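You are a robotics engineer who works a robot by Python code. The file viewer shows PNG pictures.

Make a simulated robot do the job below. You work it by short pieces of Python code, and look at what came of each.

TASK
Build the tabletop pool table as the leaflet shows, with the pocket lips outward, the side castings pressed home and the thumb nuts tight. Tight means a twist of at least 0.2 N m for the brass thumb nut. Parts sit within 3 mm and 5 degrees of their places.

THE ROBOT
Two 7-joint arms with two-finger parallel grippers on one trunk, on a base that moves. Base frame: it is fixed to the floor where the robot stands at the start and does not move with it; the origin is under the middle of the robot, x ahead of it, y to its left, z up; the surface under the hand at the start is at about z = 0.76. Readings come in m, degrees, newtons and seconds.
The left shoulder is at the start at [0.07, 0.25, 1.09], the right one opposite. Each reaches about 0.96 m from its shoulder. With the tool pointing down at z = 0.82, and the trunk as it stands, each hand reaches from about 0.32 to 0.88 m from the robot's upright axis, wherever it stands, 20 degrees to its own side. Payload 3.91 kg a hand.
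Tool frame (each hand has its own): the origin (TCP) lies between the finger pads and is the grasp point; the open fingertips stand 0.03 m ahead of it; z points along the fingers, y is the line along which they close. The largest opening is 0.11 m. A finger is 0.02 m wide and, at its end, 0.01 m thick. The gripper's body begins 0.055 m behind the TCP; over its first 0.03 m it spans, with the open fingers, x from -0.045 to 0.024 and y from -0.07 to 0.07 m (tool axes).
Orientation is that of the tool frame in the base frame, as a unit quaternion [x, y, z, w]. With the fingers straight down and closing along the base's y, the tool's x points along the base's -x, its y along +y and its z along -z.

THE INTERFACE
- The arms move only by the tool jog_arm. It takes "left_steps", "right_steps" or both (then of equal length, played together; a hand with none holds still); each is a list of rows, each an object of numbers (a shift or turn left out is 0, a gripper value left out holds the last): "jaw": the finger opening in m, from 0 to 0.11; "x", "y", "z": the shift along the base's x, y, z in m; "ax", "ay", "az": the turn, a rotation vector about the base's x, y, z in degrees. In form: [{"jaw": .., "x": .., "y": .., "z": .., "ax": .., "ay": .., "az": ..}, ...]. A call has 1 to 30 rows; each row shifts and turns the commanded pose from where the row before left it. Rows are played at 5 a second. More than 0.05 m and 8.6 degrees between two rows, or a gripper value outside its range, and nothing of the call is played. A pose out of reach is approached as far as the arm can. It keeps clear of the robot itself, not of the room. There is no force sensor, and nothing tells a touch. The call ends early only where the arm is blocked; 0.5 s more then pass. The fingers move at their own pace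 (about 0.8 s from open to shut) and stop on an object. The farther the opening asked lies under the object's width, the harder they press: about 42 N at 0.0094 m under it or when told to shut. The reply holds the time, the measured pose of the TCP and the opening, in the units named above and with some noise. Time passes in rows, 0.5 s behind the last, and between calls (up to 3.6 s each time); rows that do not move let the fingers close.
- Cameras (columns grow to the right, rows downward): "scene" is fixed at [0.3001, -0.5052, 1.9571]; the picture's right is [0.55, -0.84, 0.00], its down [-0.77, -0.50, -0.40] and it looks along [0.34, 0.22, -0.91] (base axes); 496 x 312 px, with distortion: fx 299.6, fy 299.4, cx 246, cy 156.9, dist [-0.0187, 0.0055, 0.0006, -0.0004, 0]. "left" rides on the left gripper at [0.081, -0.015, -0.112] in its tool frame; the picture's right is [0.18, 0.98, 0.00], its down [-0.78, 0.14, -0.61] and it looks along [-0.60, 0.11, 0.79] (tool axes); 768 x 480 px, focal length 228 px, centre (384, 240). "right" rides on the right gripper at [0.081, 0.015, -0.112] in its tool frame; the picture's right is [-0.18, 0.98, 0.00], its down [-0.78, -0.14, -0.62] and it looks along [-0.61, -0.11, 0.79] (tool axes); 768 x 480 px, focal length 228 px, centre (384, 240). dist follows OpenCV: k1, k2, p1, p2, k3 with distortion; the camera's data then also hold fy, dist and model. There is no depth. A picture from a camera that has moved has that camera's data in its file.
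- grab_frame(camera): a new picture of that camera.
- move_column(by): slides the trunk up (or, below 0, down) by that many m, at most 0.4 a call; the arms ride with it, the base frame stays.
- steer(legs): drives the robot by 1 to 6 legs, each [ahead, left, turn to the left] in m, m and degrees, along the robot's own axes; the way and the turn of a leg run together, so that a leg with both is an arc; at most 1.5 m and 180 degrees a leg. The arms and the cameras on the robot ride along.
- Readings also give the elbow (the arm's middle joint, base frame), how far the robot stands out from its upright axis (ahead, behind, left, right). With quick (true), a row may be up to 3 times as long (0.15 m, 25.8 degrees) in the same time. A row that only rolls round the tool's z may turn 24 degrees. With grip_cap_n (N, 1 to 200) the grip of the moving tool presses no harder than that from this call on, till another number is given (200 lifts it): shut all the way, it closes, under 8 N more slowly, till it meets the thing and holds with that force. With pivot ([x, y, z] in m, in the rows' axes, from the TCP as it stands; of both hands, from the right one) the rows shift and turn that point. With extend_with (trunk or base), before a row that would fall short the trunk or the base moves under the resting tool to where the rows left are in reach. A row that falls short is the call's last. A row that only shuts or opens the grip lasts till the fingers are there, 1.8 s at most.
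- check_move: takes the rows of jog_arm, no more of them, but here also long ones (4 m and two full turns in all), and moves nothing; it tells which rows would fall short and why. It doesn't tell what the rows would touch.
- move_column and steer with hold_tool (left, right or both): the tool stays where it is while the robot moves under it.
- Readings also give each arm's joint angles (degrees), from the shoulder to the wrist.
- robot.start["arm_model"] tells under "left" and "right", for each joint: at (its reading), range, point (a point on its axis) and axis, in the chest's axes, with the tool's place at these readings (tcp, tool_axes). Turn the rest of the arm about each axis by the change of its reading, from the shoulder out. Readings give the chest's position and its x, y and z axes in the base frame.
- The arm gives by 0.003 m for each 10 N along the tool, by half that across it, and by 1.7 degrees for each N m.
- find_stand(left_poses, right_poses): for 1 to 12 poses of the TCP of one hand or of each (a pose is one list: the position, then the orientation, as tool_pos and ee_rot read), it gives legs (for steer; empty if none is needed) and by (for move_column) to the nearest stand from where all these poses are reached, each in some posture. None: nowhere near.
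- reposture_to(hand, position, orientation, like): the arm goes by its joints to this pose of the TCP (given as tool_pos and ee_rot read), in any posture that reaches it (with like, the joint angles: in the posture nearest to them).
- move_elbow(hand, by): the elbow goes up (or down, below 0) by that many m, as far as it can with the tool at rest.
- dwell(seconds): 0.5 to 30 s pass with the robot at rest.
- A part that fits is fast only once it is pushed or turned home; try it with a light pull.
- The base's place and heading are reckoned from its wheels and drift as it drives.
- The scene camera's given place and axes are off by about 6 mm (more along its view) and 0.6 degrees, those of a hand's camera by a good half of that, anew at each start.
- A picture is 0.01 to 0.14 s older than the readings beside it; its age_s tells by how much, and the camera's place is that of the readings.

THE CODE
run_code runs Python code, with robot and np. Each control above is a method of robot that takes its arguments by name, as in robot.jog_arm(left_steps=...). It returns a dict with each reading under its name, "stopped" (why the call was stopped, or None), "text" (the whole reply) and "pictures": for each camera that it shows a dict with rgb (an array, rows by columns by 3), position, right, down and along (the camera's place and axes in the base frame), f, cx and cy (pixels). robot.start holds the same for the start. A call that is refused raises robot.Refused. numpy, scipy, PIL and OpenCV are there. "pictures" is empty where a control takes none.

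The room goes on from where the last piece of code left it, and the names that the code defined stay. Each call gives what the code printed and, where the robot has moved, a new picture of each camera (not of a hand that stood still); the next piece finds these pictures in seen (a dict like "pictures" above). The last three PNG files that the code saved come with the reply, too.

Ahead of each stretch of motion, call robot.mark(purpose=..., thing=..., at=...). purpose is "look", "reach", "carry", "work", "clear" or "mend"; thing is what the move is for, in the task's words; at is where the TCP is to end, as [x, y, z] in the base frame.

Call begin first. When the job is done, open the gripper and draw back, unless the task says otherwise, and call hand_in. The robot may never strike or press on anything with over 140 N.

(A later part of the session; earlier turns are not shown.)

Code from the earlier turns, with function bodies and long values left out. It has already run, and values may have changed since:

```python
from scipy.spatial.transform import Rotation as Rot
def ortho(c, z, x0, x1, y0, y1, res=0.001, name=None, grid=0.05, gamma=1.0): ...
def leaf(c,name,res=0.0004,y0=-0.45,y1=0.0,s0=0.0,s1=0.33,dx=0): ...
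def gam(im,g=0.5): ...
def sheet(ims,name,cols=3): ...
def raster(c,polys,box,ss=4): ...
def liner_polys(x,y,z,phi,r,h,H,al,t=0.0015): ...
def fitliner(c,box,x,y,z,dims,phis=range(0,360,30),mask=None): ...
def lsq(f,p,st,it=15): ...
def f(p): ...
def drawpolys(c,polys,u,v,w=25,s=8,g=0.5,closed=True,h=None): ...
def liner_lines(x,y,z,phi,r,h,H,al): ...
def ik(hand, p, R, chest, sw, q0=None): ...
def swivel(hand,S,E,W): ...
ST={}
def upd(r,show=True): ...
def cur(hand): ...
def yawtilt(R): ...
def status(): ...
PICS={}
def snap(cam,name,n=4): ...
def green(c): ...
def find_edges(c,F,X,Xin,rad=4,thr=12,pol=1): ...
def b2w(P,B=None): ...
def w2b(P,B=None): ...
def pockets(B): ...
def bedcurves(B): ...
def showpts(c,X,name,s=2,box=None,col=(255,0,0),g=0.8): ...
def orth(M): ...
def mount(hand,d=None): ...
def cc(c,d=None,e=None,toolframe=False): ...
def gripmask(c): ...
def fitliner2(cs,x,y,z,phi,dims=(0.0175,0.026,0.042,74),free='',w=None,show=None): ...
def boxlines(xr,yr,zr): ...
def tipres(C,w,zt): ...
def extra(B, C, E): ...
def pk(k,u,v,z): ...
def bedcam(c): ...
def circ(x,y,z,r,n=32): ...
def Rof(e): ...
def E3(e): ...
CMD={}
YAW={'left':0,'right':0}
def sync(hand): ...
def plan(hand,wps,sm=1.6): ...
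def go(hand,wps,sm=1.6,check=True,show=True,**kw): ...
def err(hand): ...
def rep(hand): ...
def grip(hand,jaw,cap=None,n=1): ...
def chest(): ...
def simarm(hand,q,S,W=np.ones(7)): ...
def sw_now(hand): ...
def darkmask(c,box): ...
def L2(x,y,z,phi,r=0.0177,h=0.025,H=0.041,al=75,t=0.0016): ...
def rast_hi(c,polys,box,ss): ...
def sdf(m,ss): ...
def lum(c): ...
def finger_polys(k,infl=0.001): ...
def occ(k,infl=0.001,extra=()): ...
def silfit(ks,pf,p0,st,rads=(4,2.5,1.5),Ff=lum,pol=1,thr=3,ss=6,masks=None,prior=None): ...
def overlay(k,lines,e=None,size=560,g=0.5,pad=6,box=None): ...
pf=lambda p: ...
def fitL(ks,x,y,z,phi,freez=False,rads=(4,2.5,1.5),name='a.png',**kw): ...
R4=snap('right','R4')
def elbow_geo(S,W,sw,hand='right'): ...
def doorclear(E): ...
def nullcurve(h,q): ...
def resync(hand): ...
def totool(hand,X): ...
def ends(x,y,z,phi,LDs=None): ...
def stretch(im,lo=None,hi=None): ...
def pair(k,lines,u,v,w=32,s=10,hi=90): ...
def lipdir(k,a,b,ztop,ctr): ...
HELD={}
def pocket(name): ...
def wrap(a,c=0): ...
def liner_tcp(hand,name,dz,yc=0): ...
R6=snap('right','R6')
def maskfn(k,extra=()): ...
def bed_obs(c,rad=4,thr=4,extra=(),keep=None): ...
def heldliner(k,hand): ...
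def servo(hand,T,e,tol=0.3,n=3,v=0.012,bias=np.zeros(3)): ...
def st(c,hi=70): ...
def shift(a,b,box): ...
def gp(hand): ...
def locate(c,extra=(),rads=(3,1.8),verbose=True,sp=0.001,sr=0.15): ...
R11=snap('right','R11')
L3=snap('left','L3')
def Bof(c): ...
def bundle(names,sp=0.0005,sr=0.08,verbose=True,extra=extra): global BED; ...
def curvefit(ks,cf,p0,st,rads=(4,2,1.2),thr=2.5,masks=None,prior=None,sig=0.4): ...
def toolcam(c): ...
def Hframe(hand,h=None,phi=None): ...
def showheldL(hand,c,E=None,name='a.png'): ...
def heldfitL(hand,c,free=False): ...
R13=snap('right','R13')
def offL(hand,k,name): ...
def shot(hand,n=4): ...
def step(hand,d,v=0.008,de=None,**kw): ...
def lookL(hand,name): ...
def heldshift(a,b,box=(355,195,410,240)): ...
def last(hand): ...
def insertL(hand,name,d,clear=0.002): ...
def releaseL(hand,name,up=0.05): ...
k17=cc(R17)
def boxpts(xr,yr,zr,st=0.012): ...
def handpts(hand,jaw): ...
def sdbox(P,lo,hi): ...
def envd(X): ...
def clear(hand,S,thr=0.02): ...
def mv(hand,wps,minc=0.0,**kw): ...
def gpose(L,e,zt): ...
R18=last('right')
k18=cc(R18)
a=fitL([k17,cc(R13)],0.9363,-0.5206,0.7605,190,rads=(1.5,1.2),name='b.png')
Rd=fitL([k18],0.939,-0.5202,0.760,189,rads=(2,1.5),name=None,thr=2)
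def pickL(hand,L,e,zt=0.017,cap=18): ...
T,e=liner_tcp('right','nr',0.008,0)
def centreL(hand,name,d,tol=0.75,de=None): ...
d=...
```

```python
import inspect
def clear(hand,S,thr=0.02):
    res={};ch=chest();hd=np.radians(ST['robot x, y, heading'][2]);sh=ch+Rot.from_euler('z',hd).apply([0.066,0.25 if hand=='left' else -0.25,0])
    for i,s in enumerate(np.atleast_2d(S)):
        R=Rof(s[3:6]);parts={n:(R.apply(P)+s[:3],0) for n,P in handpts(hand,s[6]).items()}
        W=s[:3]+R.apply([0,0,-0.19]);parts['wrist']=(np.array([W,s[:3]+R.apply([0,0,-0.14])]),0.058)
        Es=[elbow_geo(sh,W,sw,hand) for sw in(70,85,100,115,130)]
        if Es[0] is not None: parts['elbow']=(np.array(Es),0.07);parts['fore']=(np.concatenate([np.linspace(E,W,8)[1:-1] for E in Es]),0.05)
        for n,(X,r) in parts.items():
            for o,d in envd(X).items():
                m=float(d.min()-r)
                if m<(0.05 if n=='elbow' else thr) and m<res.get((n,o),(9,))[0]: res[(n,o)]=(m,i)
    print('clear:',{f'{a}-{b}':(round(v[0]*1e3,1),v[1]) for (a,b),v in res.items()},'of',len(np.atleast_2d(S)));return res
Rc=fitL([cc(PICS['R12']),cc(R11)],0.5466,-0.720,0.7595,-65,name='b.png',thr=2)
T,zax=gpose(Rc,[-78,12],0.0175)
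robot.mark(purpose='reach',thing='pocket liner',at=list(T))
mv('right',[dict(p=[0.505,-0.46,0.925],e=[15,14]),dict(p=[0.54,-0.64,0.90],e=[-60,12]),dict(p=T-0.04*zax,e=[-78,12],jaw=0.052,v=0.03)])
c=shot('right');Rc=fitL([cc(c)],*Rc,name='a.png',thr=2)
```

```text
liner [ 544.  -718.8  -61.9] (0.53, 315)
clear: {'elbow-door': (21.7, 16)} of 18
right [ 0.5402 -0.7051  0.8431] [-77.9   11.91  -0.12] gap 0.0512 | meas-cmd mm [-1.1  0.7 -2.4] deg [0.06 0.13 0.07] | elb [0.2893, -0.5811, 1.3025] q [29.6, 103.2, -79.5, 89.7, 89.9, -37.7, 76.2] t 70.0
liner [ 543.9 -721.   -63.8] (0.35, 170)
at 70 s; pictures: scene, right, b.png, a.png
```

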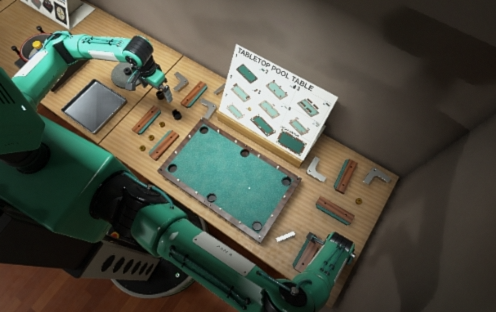

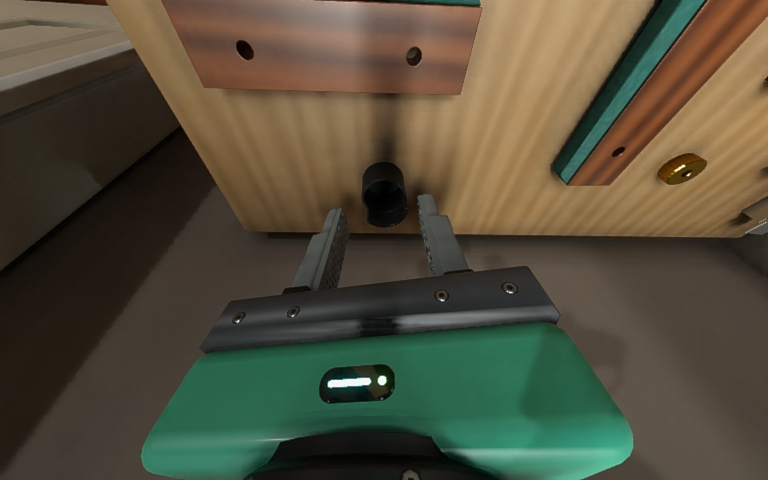

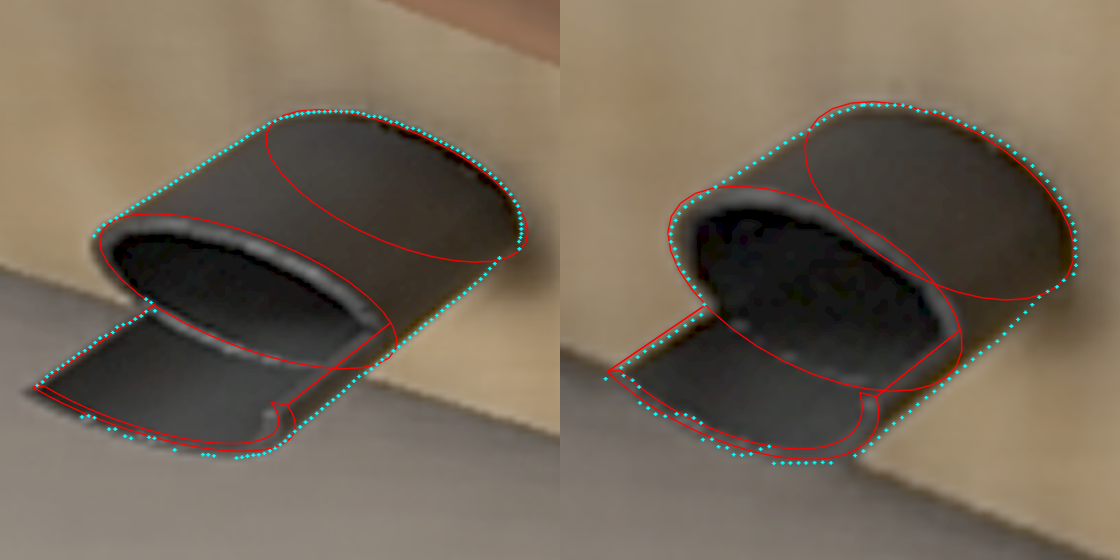

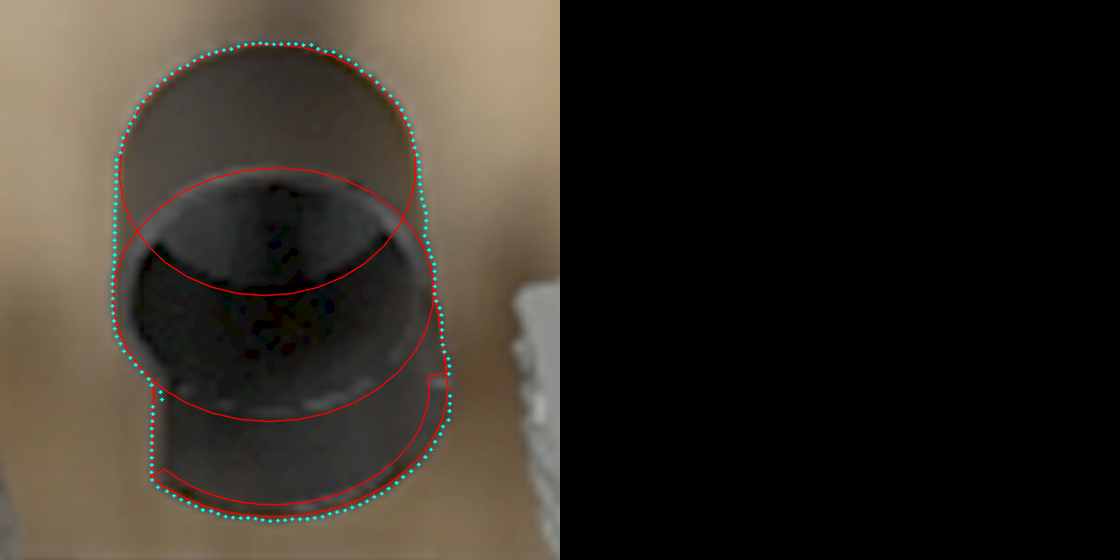

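```python
Rc[3]=-64.3;Rc[2]=0.760;Rc[1]+=0.0004
pickL('right',Rc,[-78,12],0.0175)
```

```text
clear: {'elbow-door': (21.1, 0), 'tip-bench': (17.5, 4)} of 5
right [ 0.5434 -0.7164  0.8088] [-77.82  11.97  -0.22] gap 0.0512 | meas-cmd mm [ 0.6 -0.6  2. ] deg [-0.02  0.21  0.14] | elb [0.3039, -0.5832, 1.2744] q [28.5, 98.8, -81.1, 84.3, 90.9, -35.2, 74.4] t 71.2
right [ 0.544  -0.717   0.8077] [-77.83  12.06  -0.14] gap 0.0354 | meas-cmd mm [ 1.2 -1.2  0.9] deg [-0.09  0.12  0.14] | elb [0.3053, -0.583, 1.2723] q [28.5, 98.8, -81.0, 84.4, 90.5, -35.3, 74.7] t 72.4
in hand (before closing) [ 6.5 -0.8 47.4]
in hand [ 5.42 -0.61 47.62] r 18.62 (0.26, 100)
{'p': array([ 0.0054231 , -0.00060804,  0.04762044]), 'phi': np.float64(13.530000000000001), 'tr': array([12.06, -0.14]), 'tip': np.float64(0.016439876752558757)}
at 72 s; pictures: scene, right, a.png
```

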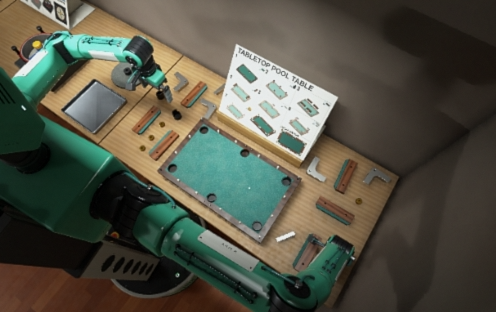

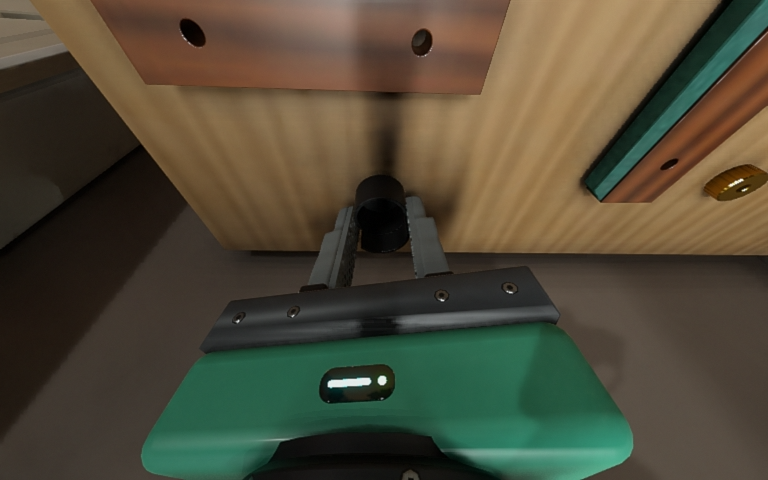

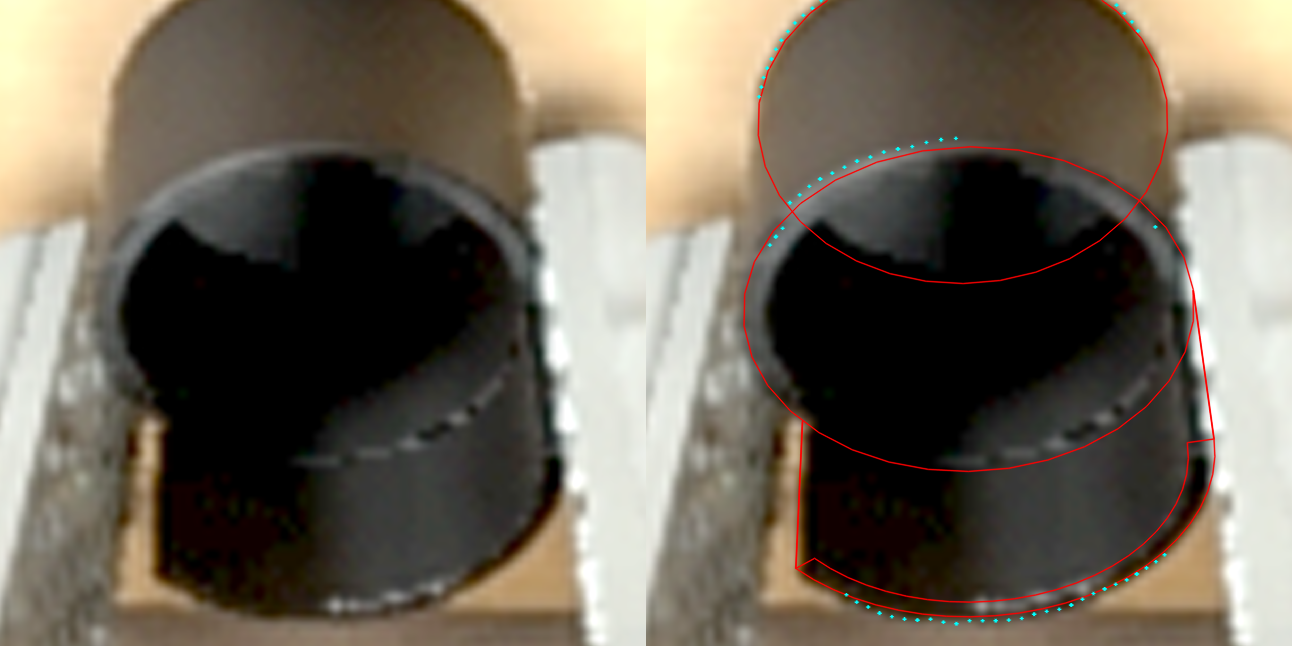

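```python
HELD['right']['phi']+=0.7;HELD['right']['p'][0]+=0.0002
T,e=liner_tcp('right','fm',0.008,0);print(T,e)
robot.mark(purpose='carry',thing='pocket liner',at=list(T-[0,0,0.022]))
mv('right',[dict(d=[0,0.01,0.05],v=0.03),dict(p=[0.58,-0.56,0.925],e=[-60,12]),dict(p=T+[-0.012,-0.03,0.04],e=e-[3,0,0]),dict(p=T+[0,0,0.02],e=e,v=0.025),dict(p=T,e=e,v=0.012)])
d=lookL('right','fm')
d=centreL('right','fm',d)
c=last('right');leaf(cc(c),'c.png',dx=-0.014)
```

```text
[ 0.70617127 -0.21084414  0.88377202] [-15.58467595  12.06        -0.14      ]
clear: {'tip-bench': (18.4, 0), 'elbow-door': (20.9, 3)} of 21
right [ 0.7043 -0.2103  0.8849] [-16.06  12.06  -0.04] gap 0.0355 | meas-cmd mm [-1.9  0.5  1.1] deg [ 0.1  -0.03 -0.45] | elb [0.4648, -0.5127, 1.0829] q [40.7, 60.4, -59.9, 122.4, 51.4, -87.0, 77.0] t 76.7
locate 103 [ 0.03 -0.02  0.05] [-1.35  0.92  0.06] mad 0.1
liner-pocket [-3.2   1.54  9.19] lip -0.4
right [ 0.7071 -0.2107  0.8775] [-16.06  12.17  -0.02] gap 0.0355 | meas-cmd mm [-0.4  1.1 -1. ] deg [-0.01 -0.11  0.  ] | elb [0.4647, -0.5099, 1.0809] q [40.3, 60.0, -60.1, 121.3, 50.8, -86.1, 76.4] t 77.4
locate 90 [-0.06 -0.01 -0.06] [0.04 0.41 0.13] mad 0.09
liner-pocket [1.08 0.54 1.87] lip -0.5
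right [ 0.7071 -0.2111  0.8764] [-16.06  12.17  -0.02] gap 0.0355 | meas-cmd mm [ 0.9  0.1 -1.1] deg [-0. -0. -0.] | elb [0.4633, -0.5133, 1.0803] q [40.1, 60.3, -60.1, 121.5, 50.8, -86.0, 76.5] t 78.1
locate 88 [-0.05 -0.01 -0.04] [-1.47  0.01  1.28] mad 0.08
liner-pocket [-0.44 -0.26  1.91] lip -0.5
at 78 s; pictures: scene, right, b.png, c.png
```

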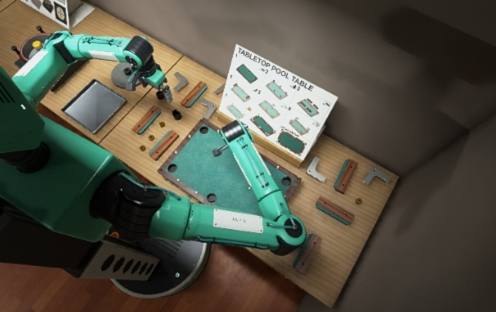

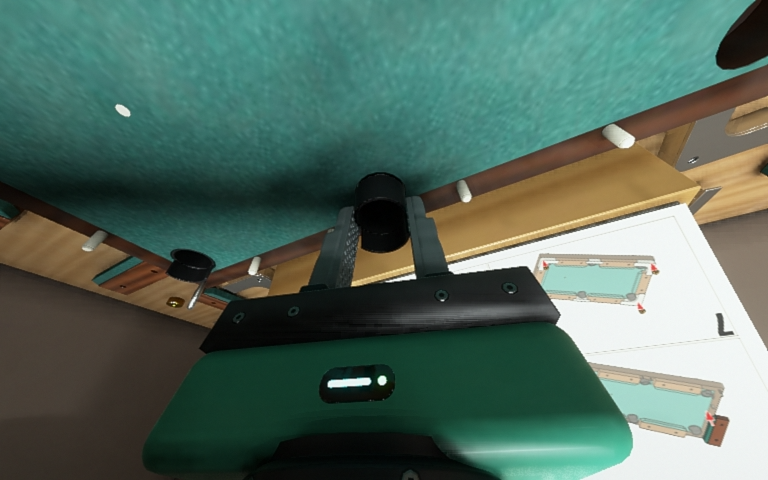

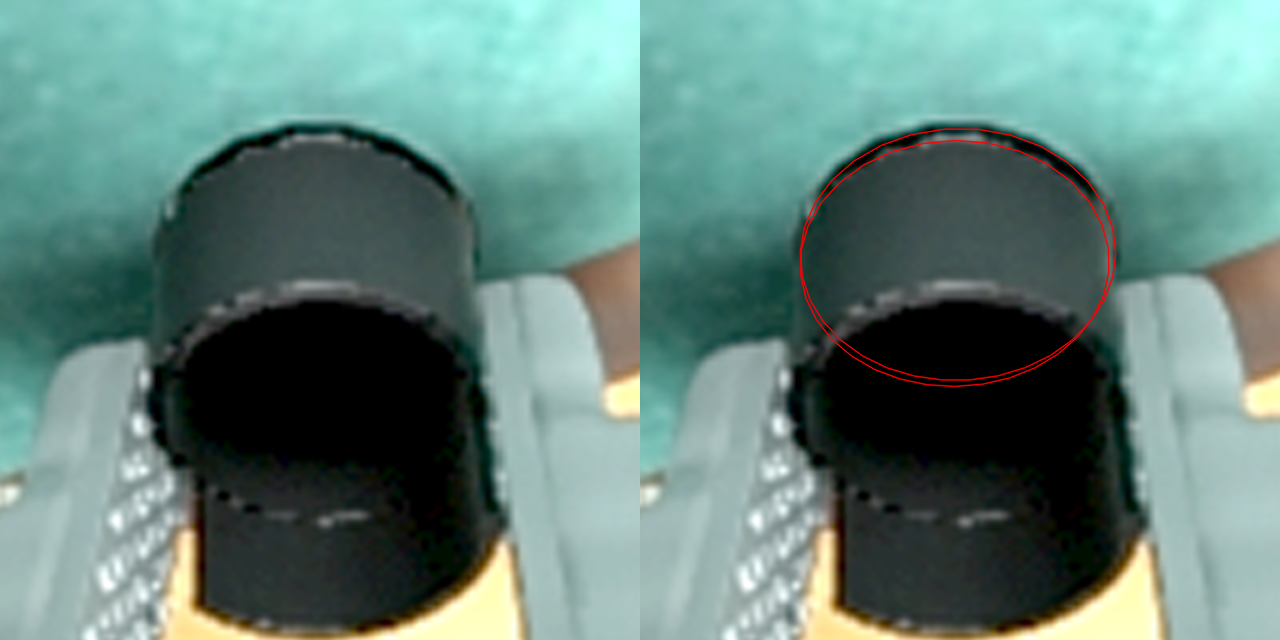

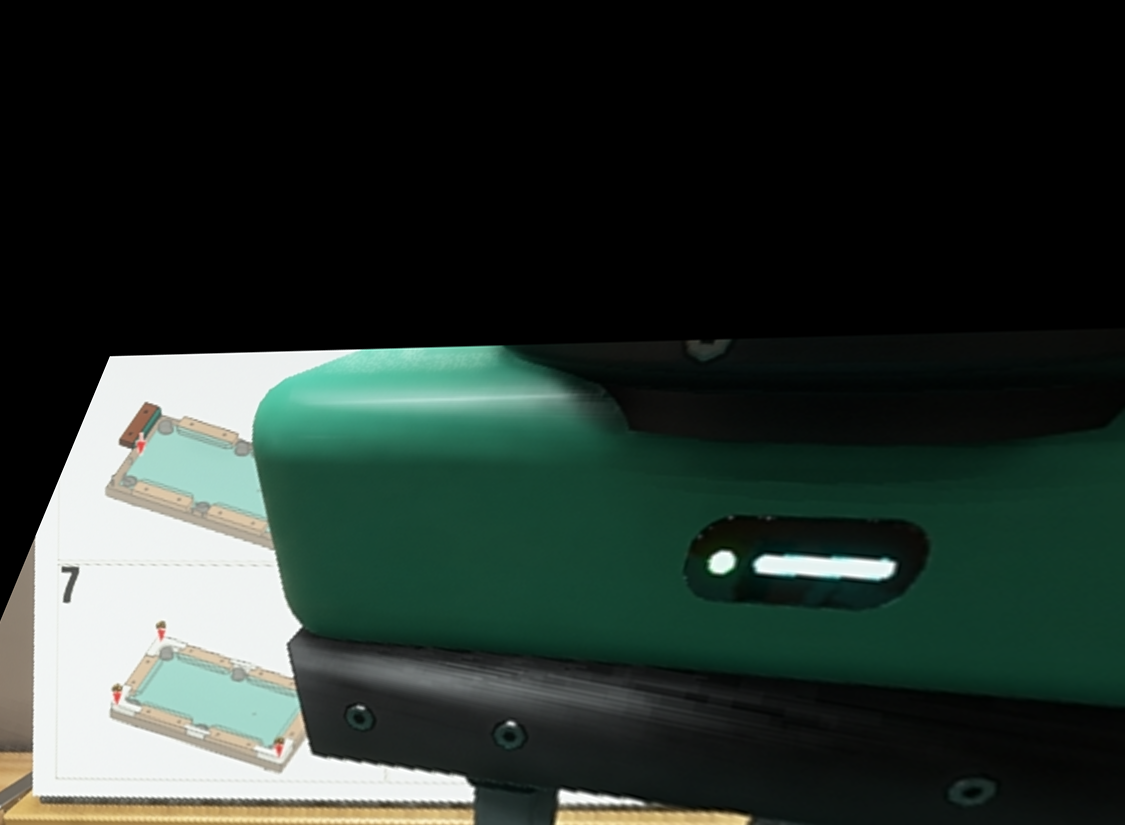

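```python
d=insertL('right','fm',d,0.003)
if d[2]<-0.010: releaseL('right','fm')
```

```text
right [ 0.7061 -0.2109  0.8609] [-16.08  12.3   -0.  ] gap 0.0355 | meas-cmd mm [-1.3  0.  -0.1] deg [-0.02 -0.13 -0.02] | elb [0.4605, -0.5083, 1.0764] q [38.9, 59.8, -60.8, 120.3, 49.2, -84.4, 76.4] t 79.2
locate 80 [-0.03 -0.03 -0.03] [-0.41 -0.4   1.36] mad 0.08
liner-pocket [ -0.25  -0.46 -13.49] lip -0.5
shift in hand (array([-0.19,  0.08], dtype=float32), 0.955)
right [ 0.7074 -0.2118  0.9119] [-15.84  12.16   0.07] gap 0.0495 | meas-cmd mm [-0.  -0.9  0.9] deg [ 0.09 -0.01  0.23] | elb [0.4665, -0.5112, 1.0936] q [43.8, 61.5, -59.1, 123.9, 54.9, -89.1, 76.5] t 80.9
locate 123 [-0.08  0.03  0.04] [-1.45  0.51  0.54] mad 0.11
at 81 s; pictures: scene, right, b.png, a.png
```

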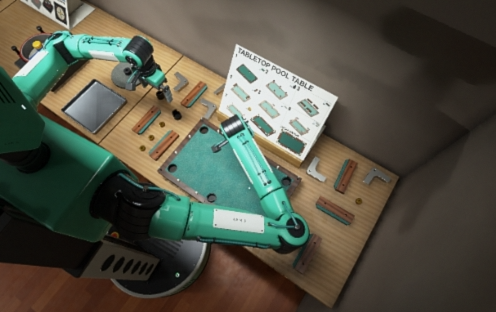

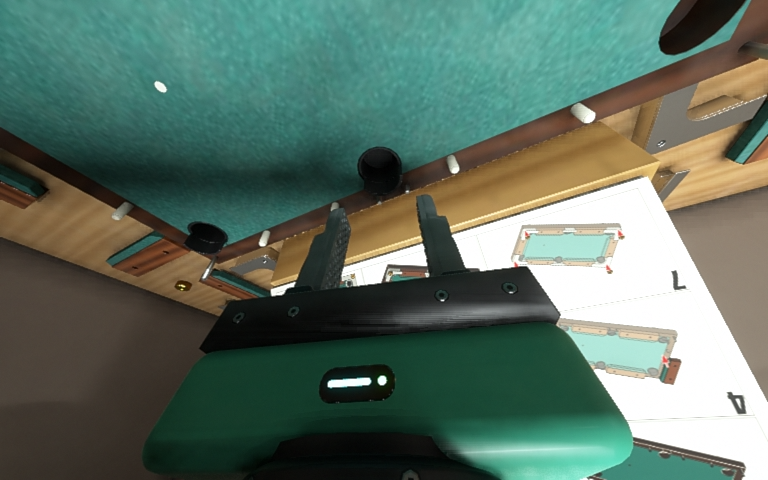

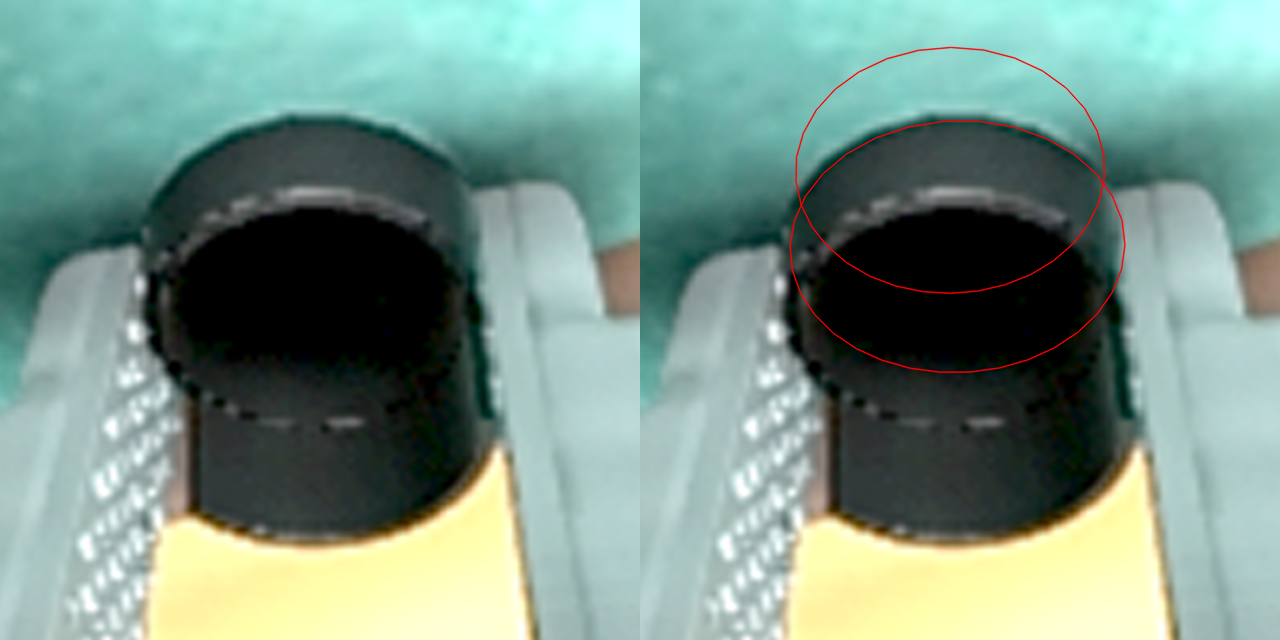

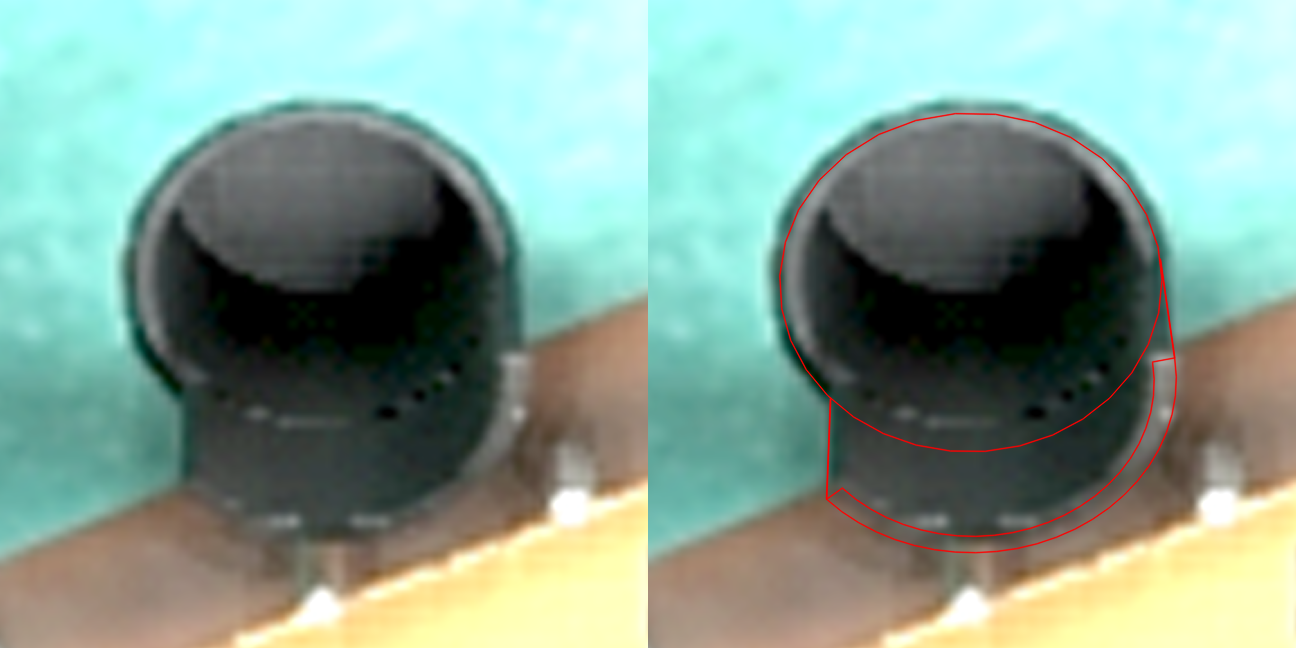

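```python
def mv2(wl,wr,sm=1.6,minc=0.0):
    out={}
    for h,w in(('left',wl),('right',wr)):
        resync(h);rows,S=plan(h,w,sm);res=clear(h,S)
        if any(v[0]<minc and v[1]>0 for v in res.values()): raise RuntimeError('too close')
        out[h]=(rows,S)
    n=max(len(o[0]) for o in out.values());L,R=[o[0]+[{}]*(n-len(o[0])) for o in(out['left'],out['right'])]
    L=[r or {'x':0.0} for r in L];R=[r or {'x':0.0} for r in R]
    t=robot.check_move(left_steps=L[:30],right_steps=R[:30])['text']
    if 'every row is in reach' not in t: print('CHECK:',t);raise RuntimeError('not in reach')
    for i in range(0,n,30):
        r=upd(robot.jog_arm(left_steps=L[i:i+30],right_steps=R[i:i+30]),False)
        if r['stopped']: print(r['text']);raise RuntimeError('stopped')
    for h in out: CMD[h]=out[h][1][-1].copy();YAW[h]=CMD[h][3];rep(h)
l3=cc(L3)
La=fitL([l3],0.718,0.16,0.7595,104,name=None);Lb=fitL([l3,cc(R6)],0.763,0.297,0.7595,-107,name='b.png')
ortho(cc(R4),0.778,0.66,0.8,-0.76,-0.52,0.0003,'c.png',grid=0.01,gamma=0.7)
T,zax=gpose(La,55,0.017)
robot.mark(purpose='reach',thing='pocket liner',at=list(T))
mv2([dict(p=T+[0,0,0.06],e=55,jaw=0.052),dict(p=T+[0,0,0.04],v=0.02)],[dict(p=[0.69,-0.30,0.93],e=[-30,8]),dict(p=[0.70,-0.52,0.92],e=[-70,2]),dict(p=[0.718,-0.632,0.87],e=[-90,0],jaw=0.07)])
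c=shot('left');La=fitL([cc(c)],*La,name='a.png',thr=2);RE0=shot('right')
```

```text
liner [720.1 162.4 107.5] (0.28, 65)
liner [ 765.9  301.3 -100.5] (0.37, 151)
clear: {} of 11
clear: {} of 14
left [0.7165 0.1629 0.8475] [54.87 -0.05 -0.1 ] gap 0.0517 | meas-cmd mm [-3.6  0.5  1. ] deg [-0.1  -0.05 -0.13] | elb [0.5573, 0.5026, 1.0613] q [60.9, 26.4, -83.3, 99.9, 63.1, -87.7, 122.5] t 85.0
right [ 0.7173 -0.6323  0.8724] [-90.    -0.32  -0.16] gap 0.0698 | meas-cmd mm [-0.7 -0.3  2.4] deg [ 0.32  0.16 -0.  ] | elb [0.3713, -0.5743, 1.1867] q [33.1, 82.7, -51.9, 73.9, 89.4, -70.5, 83.7] t 85.0
liner [718.5 164.4 106.5] (0.18, 159)
at 85 s; pictures: scene, right, left, b.png, c.png, a.png
```

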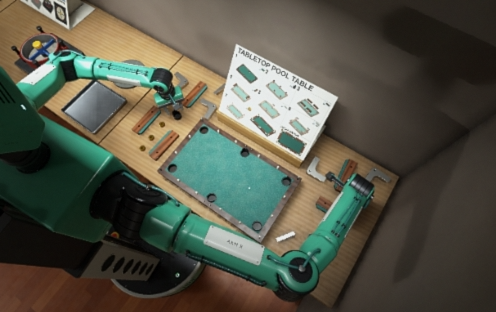

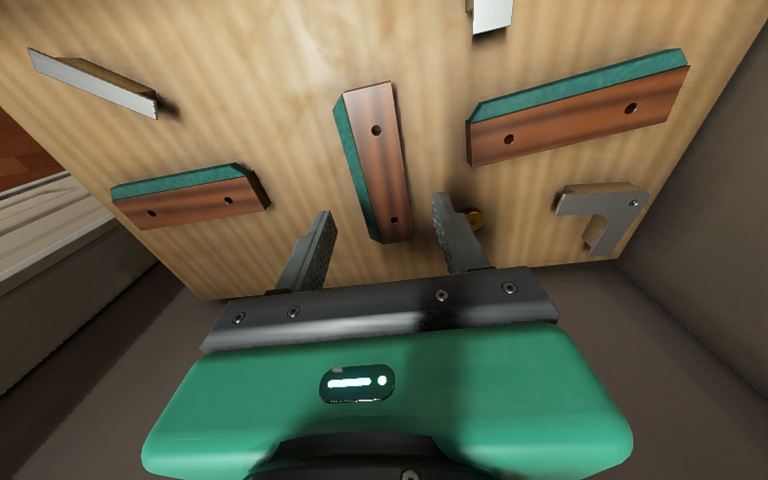

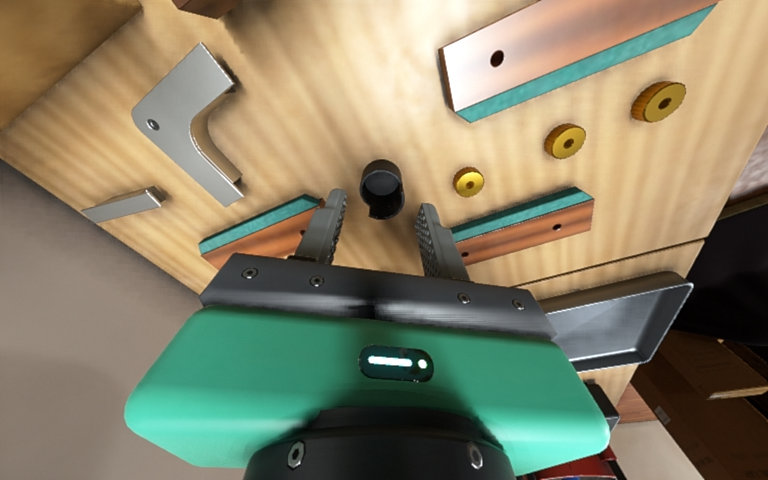

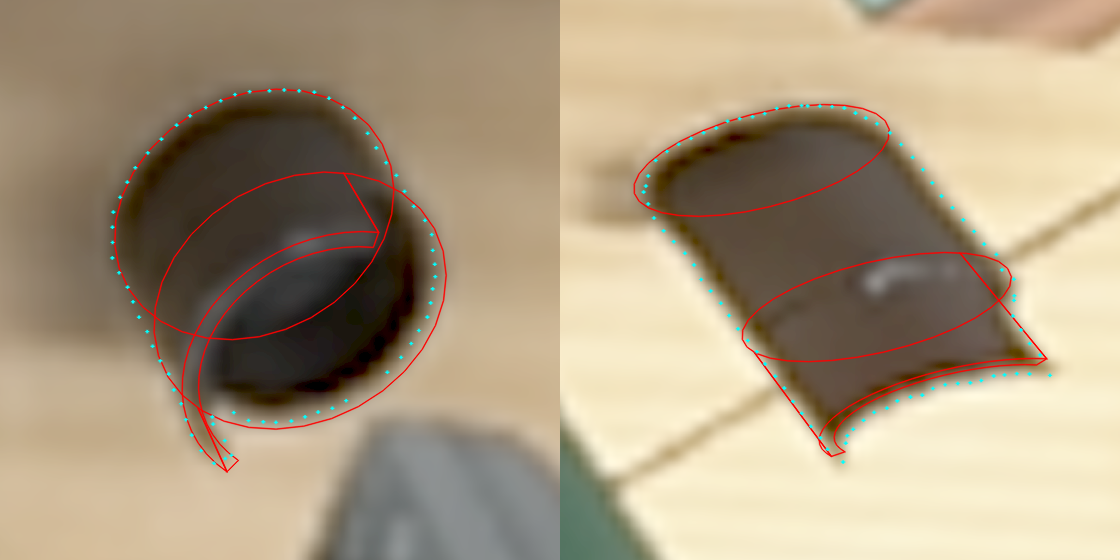

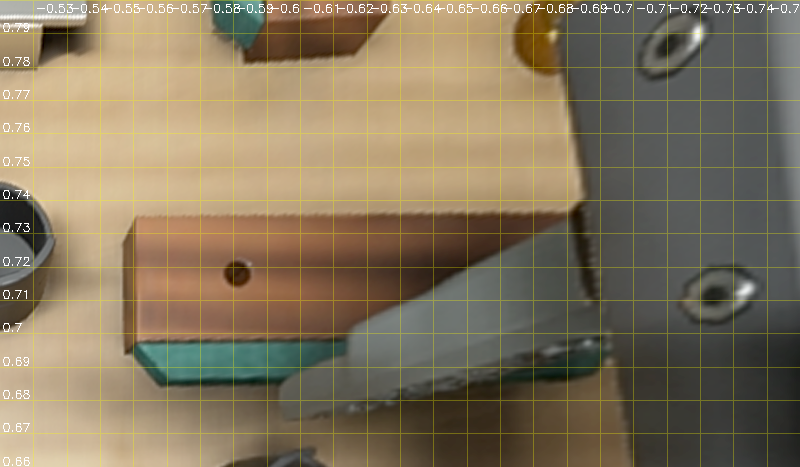

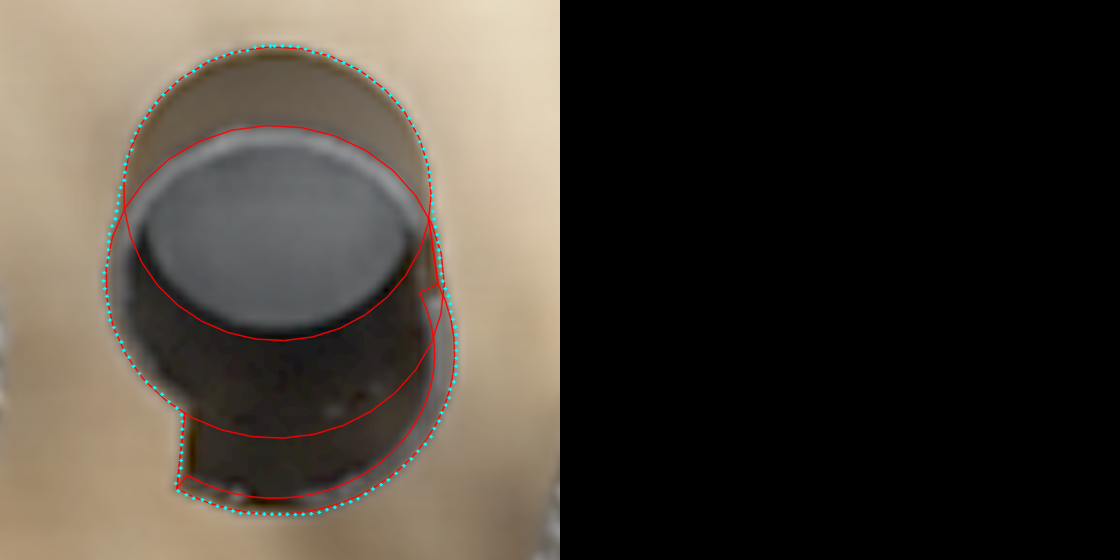

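```python
La[3]=106
pickL('left',La,55,0.0165)
```

```text
clear: {'tip-bench': (18.0, 4)} of 5
left [0.719  0.1654 0.8066] [54.87 -0.05 -0.1 ] gap 0.0517 | meas-cmd mm [0.5 1.  0.6] deg [-0.1  -0.05 -0.13] | elb [0.5503, 0.4955, 1.0427] q [57.9, 25.7, -84.6, 96.1, 60.2, -84.2, 120.5] t 86.4
left [0.721  0.1647 0.8049] [54.77  0.    0.26] gap 0.0358 | meas-cmd mm [ 2.5  0.3 -1.1] deg [ 0.15  0.21 -0.23] | elb [0.549, 0.4952, 1.0411] q [58.0, 25.6, -84.5, 95.8, 60.5, -84.5, 120.4] t 87.6
in hand (before closing) [ 1.6  1.7 45.4]
in hand [ 1.45 -0.19 45.41] r 17.78 (0.21, 108)
{'p': array([ 0.00145169, -0.00019043,  0.04540692]), 'phi': np.float64(51.23), 'tr': array([0.  , 0.26]), 'tip': np.float64(0.01539971124302475)}
at 88 s; pictures: scene, left, a.png
```

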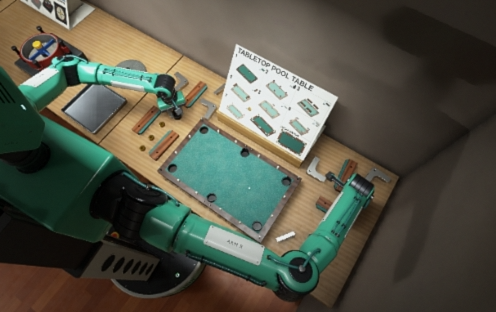

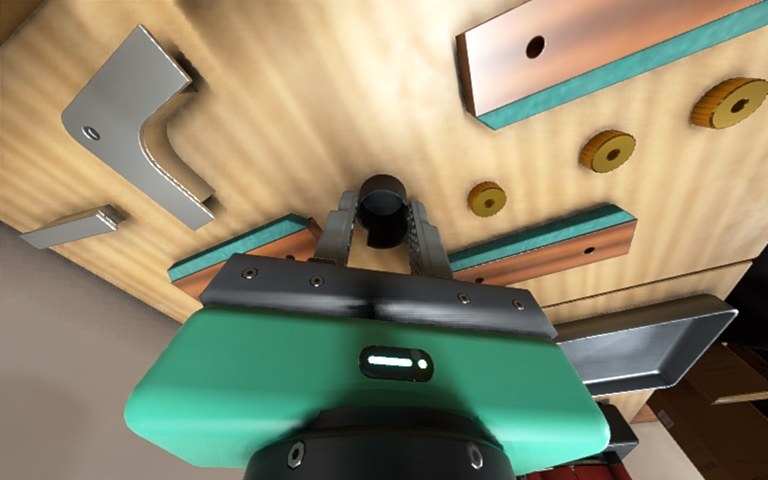

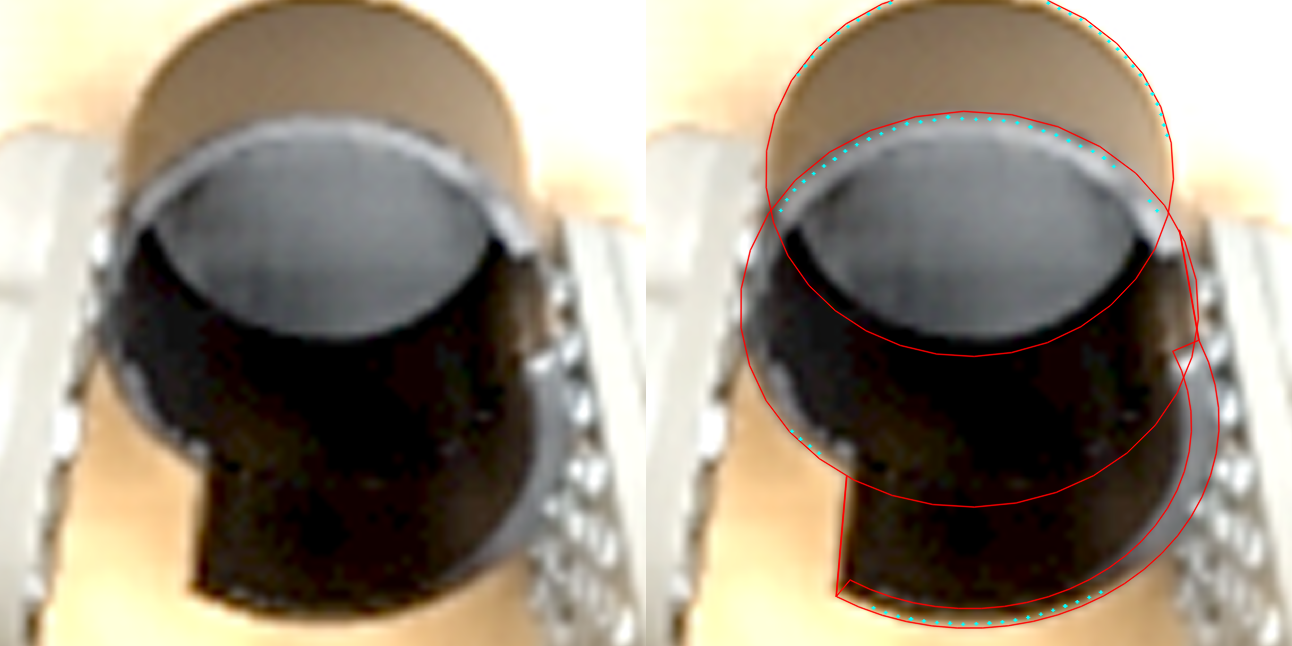

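```python
HELD['left']['p'][2]=0.0463;HELD['left']['phi']-=0.7;k,E=heldfitL('left',last('left'))
def centreL(hand,name,d,tol=0.75,de=None):
    g=lambda d:max(0.7,1-0.0007/np.linalg.norm(d[:2]))
    step(hand,[-g(d)*d[0],-g(d)*d[1],0.003-d[2]],de=de);d=lookL(hand,name)
    for i in range(2):
        if np.linalg.norm(d[:2])*1e3<tol: break
        step(hand,[-0.7*d[0],-0.7*d[1],min(0,0.002-d[2])]);d=lookL(hand,name)
    return d
T,e=liner_tcp('left','fl',0.008,0);print(T,e)
robot.mark(purpose='carry',thing='pocket liner',at=list(T-[0,0,0.022]))
mv('left',[dict(d=[0,0,0.05],v=0.03),dict(p=[0.70,0.11,0.928],e=30),dict(p=T+[-0.005,0.012,0.04],e=e+[3,0,0]),dict(p=T+[0,0,0.02],e=e,v=0.025),dict(p=T,e=e,v=0.012)])
d=lookL('left','fl')
d=centreL('left','fl',d)
```

```text
in hand [ 0.89 -0.08 46.3 ] r 17.94 (0.23, 108)
[ 0.70665542 -0.00746514  0.88232971] [-6.88467595  0.          0.26      ]
clear: {'tip-bench': (16.9, 0)} of 15
left [ 0.7056 -0.0068  0.8832] [-6.54 -0.23 -0.01] gap 0.0357 | meas-cmd mm [-1.1  0.7  0.9] deg [-0.24  0.26  0.35] | elb [0.6232, 0.3587, 1.0936] q [69.3, 4.5, -89.9, 89.1, 69.3, -88.1, 73.6] t 90.8
locate 65 [-0.04  0.02 -0.05] [ 0.8  -0.03  1.05] mad 0.16
liner-pocket [-0.48  0.4   9.93] lip 0.3
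left [ 0.7065 -0.0079  0.8757] [-6.42 -0.23 -0.01] gap 0.0357 | meas-cmd mm [ 0.6 -0.8 -0.6] deg [-0.   -0.    0.12] | elb [0.6184, 0.3569, 1.0922] q [68.7, 4.4, -90.2, 88.5, 68.8, -87.6, 73.3] t 91.5
locate 54 [-0.02  0.04 -0.09] [0.26 0.39 1.  ] mad 0.21
liner-pocket [-0.13 -0.27  2.38] lip 0.4
at 92 s; pictures: scene, left, b.png
```

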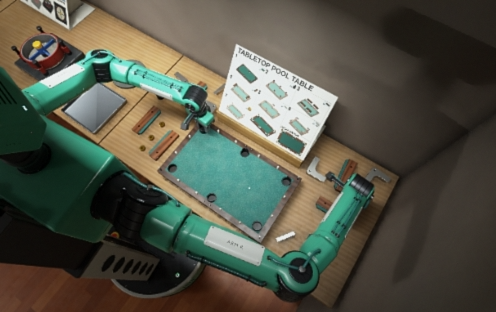

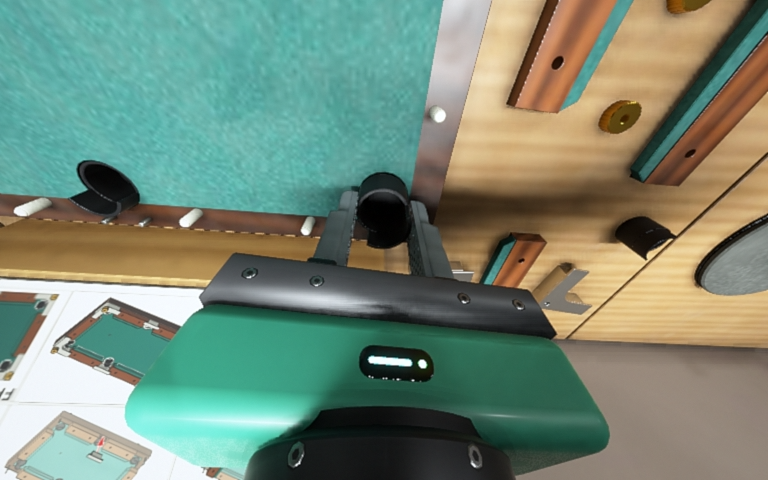

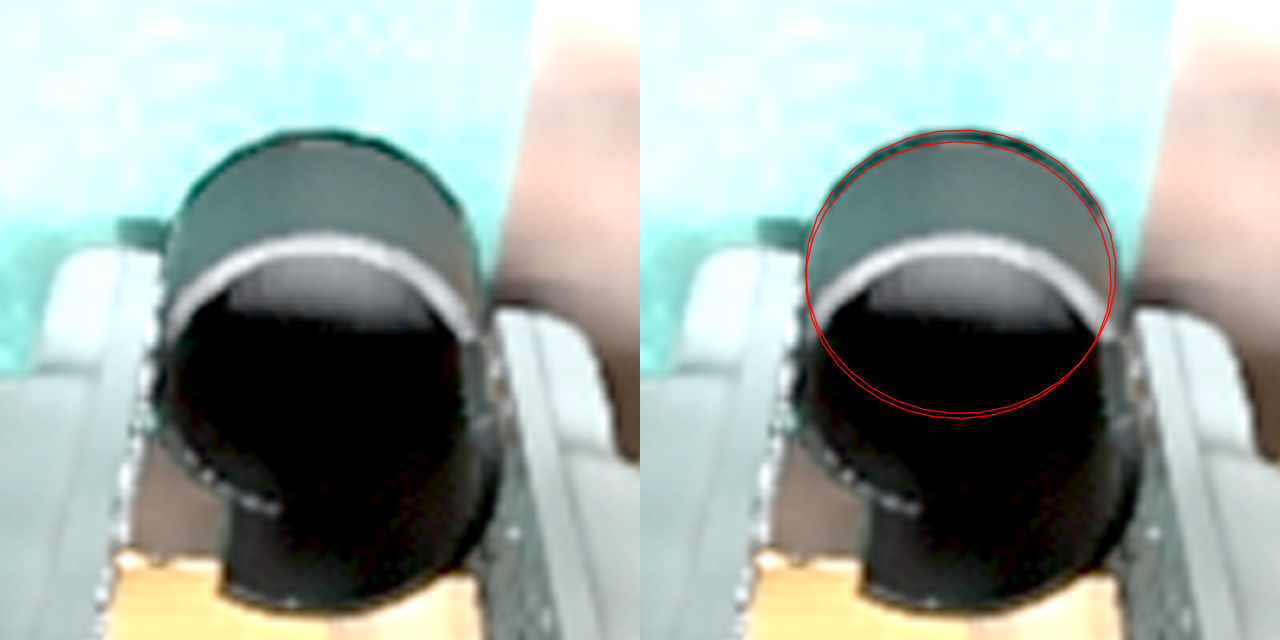

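```python
d=insertL('left','fl',d,0.002)
assert d[2]<-0.010
releaseL('left','fl')
Lb=fitL([cc(last('left')),cc(PICS['L7'])],0.765,0.300,0.7595,-104,name='b.png')
T,zax=gpose(Lb,55,0.017)
robot.mark(purpose='reach',thing='pocket liner',at=list(T))
mv('left',[dict(p=[0.725,0.09,0.915],e=10),dict(p=T+[-0.005,-0.03,0.065],e=50,jaw=0.052),dict(p=T+[0,0,0.04],e=55,v=0.025)])
c=shot('left');Lb=fitL([cc(c)],*Lb,name='c.png',thr=2)
```

```text
left [ 0.7059 -0.0071  0.8611] [-6.54 -0.    0.  ] gap 0.0357 | meas-cmd mm [-0.7  0.6  2.1] deg [-0.02 -0.23 -0.12] | elb [0.618, 0.3525, 1.0803] q [67.5, 4.3, -91.0, 87.5, 67.5, -86.4, 72.9] t 92.6
locate 52 [-0.01  0.04  0.05] [ 0.24  0.19 -0.17] mad 0.19
liner-pocket [ -0.57   0.33 -13.4 ] lip 0.4
shift in hand (array([-0.13,  0.13], dtype=float32), 0.939)
left [ 0.7065 -0.0058  0.9088] [-6.54 -0.12  0.11] gap 0.0506 | meas-cmd mm [-0.1  1.9 -0.2] deg [ 0.1  -0.12 -0.12] | elb [0.6247, 0.3582, 1.1032] q [70.9, 4.8, -88.5, 90.6, 70.8, -89.9, 74.3] t 94.3
locate 82 [-0.1   0.03  0.  ] [ 0.39 -0.09  0.78] mad 0.18
liner [ 765.3  300.9 -101.5] (0.32, 264)
clear: {} of 12
left [0.7667 0.2997 0.8462] [54.77  0.51 -0.01] gap 0.0535 | meas-cmd mm [ 1.4 -1.2 -0.3] deg [ 0.41 -0.3  -0.23] | elb [0.5142, 0.5729, 1.0883] q [62.0, 39.0, -80.5, 95.2, 67.2, -83.5, 105.8] t 97.2
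liner [ 765.4  302.8 -105.1] (0.19, 145)
at 97 s; pictures: scene, left, a.png, b.png, c.png
```

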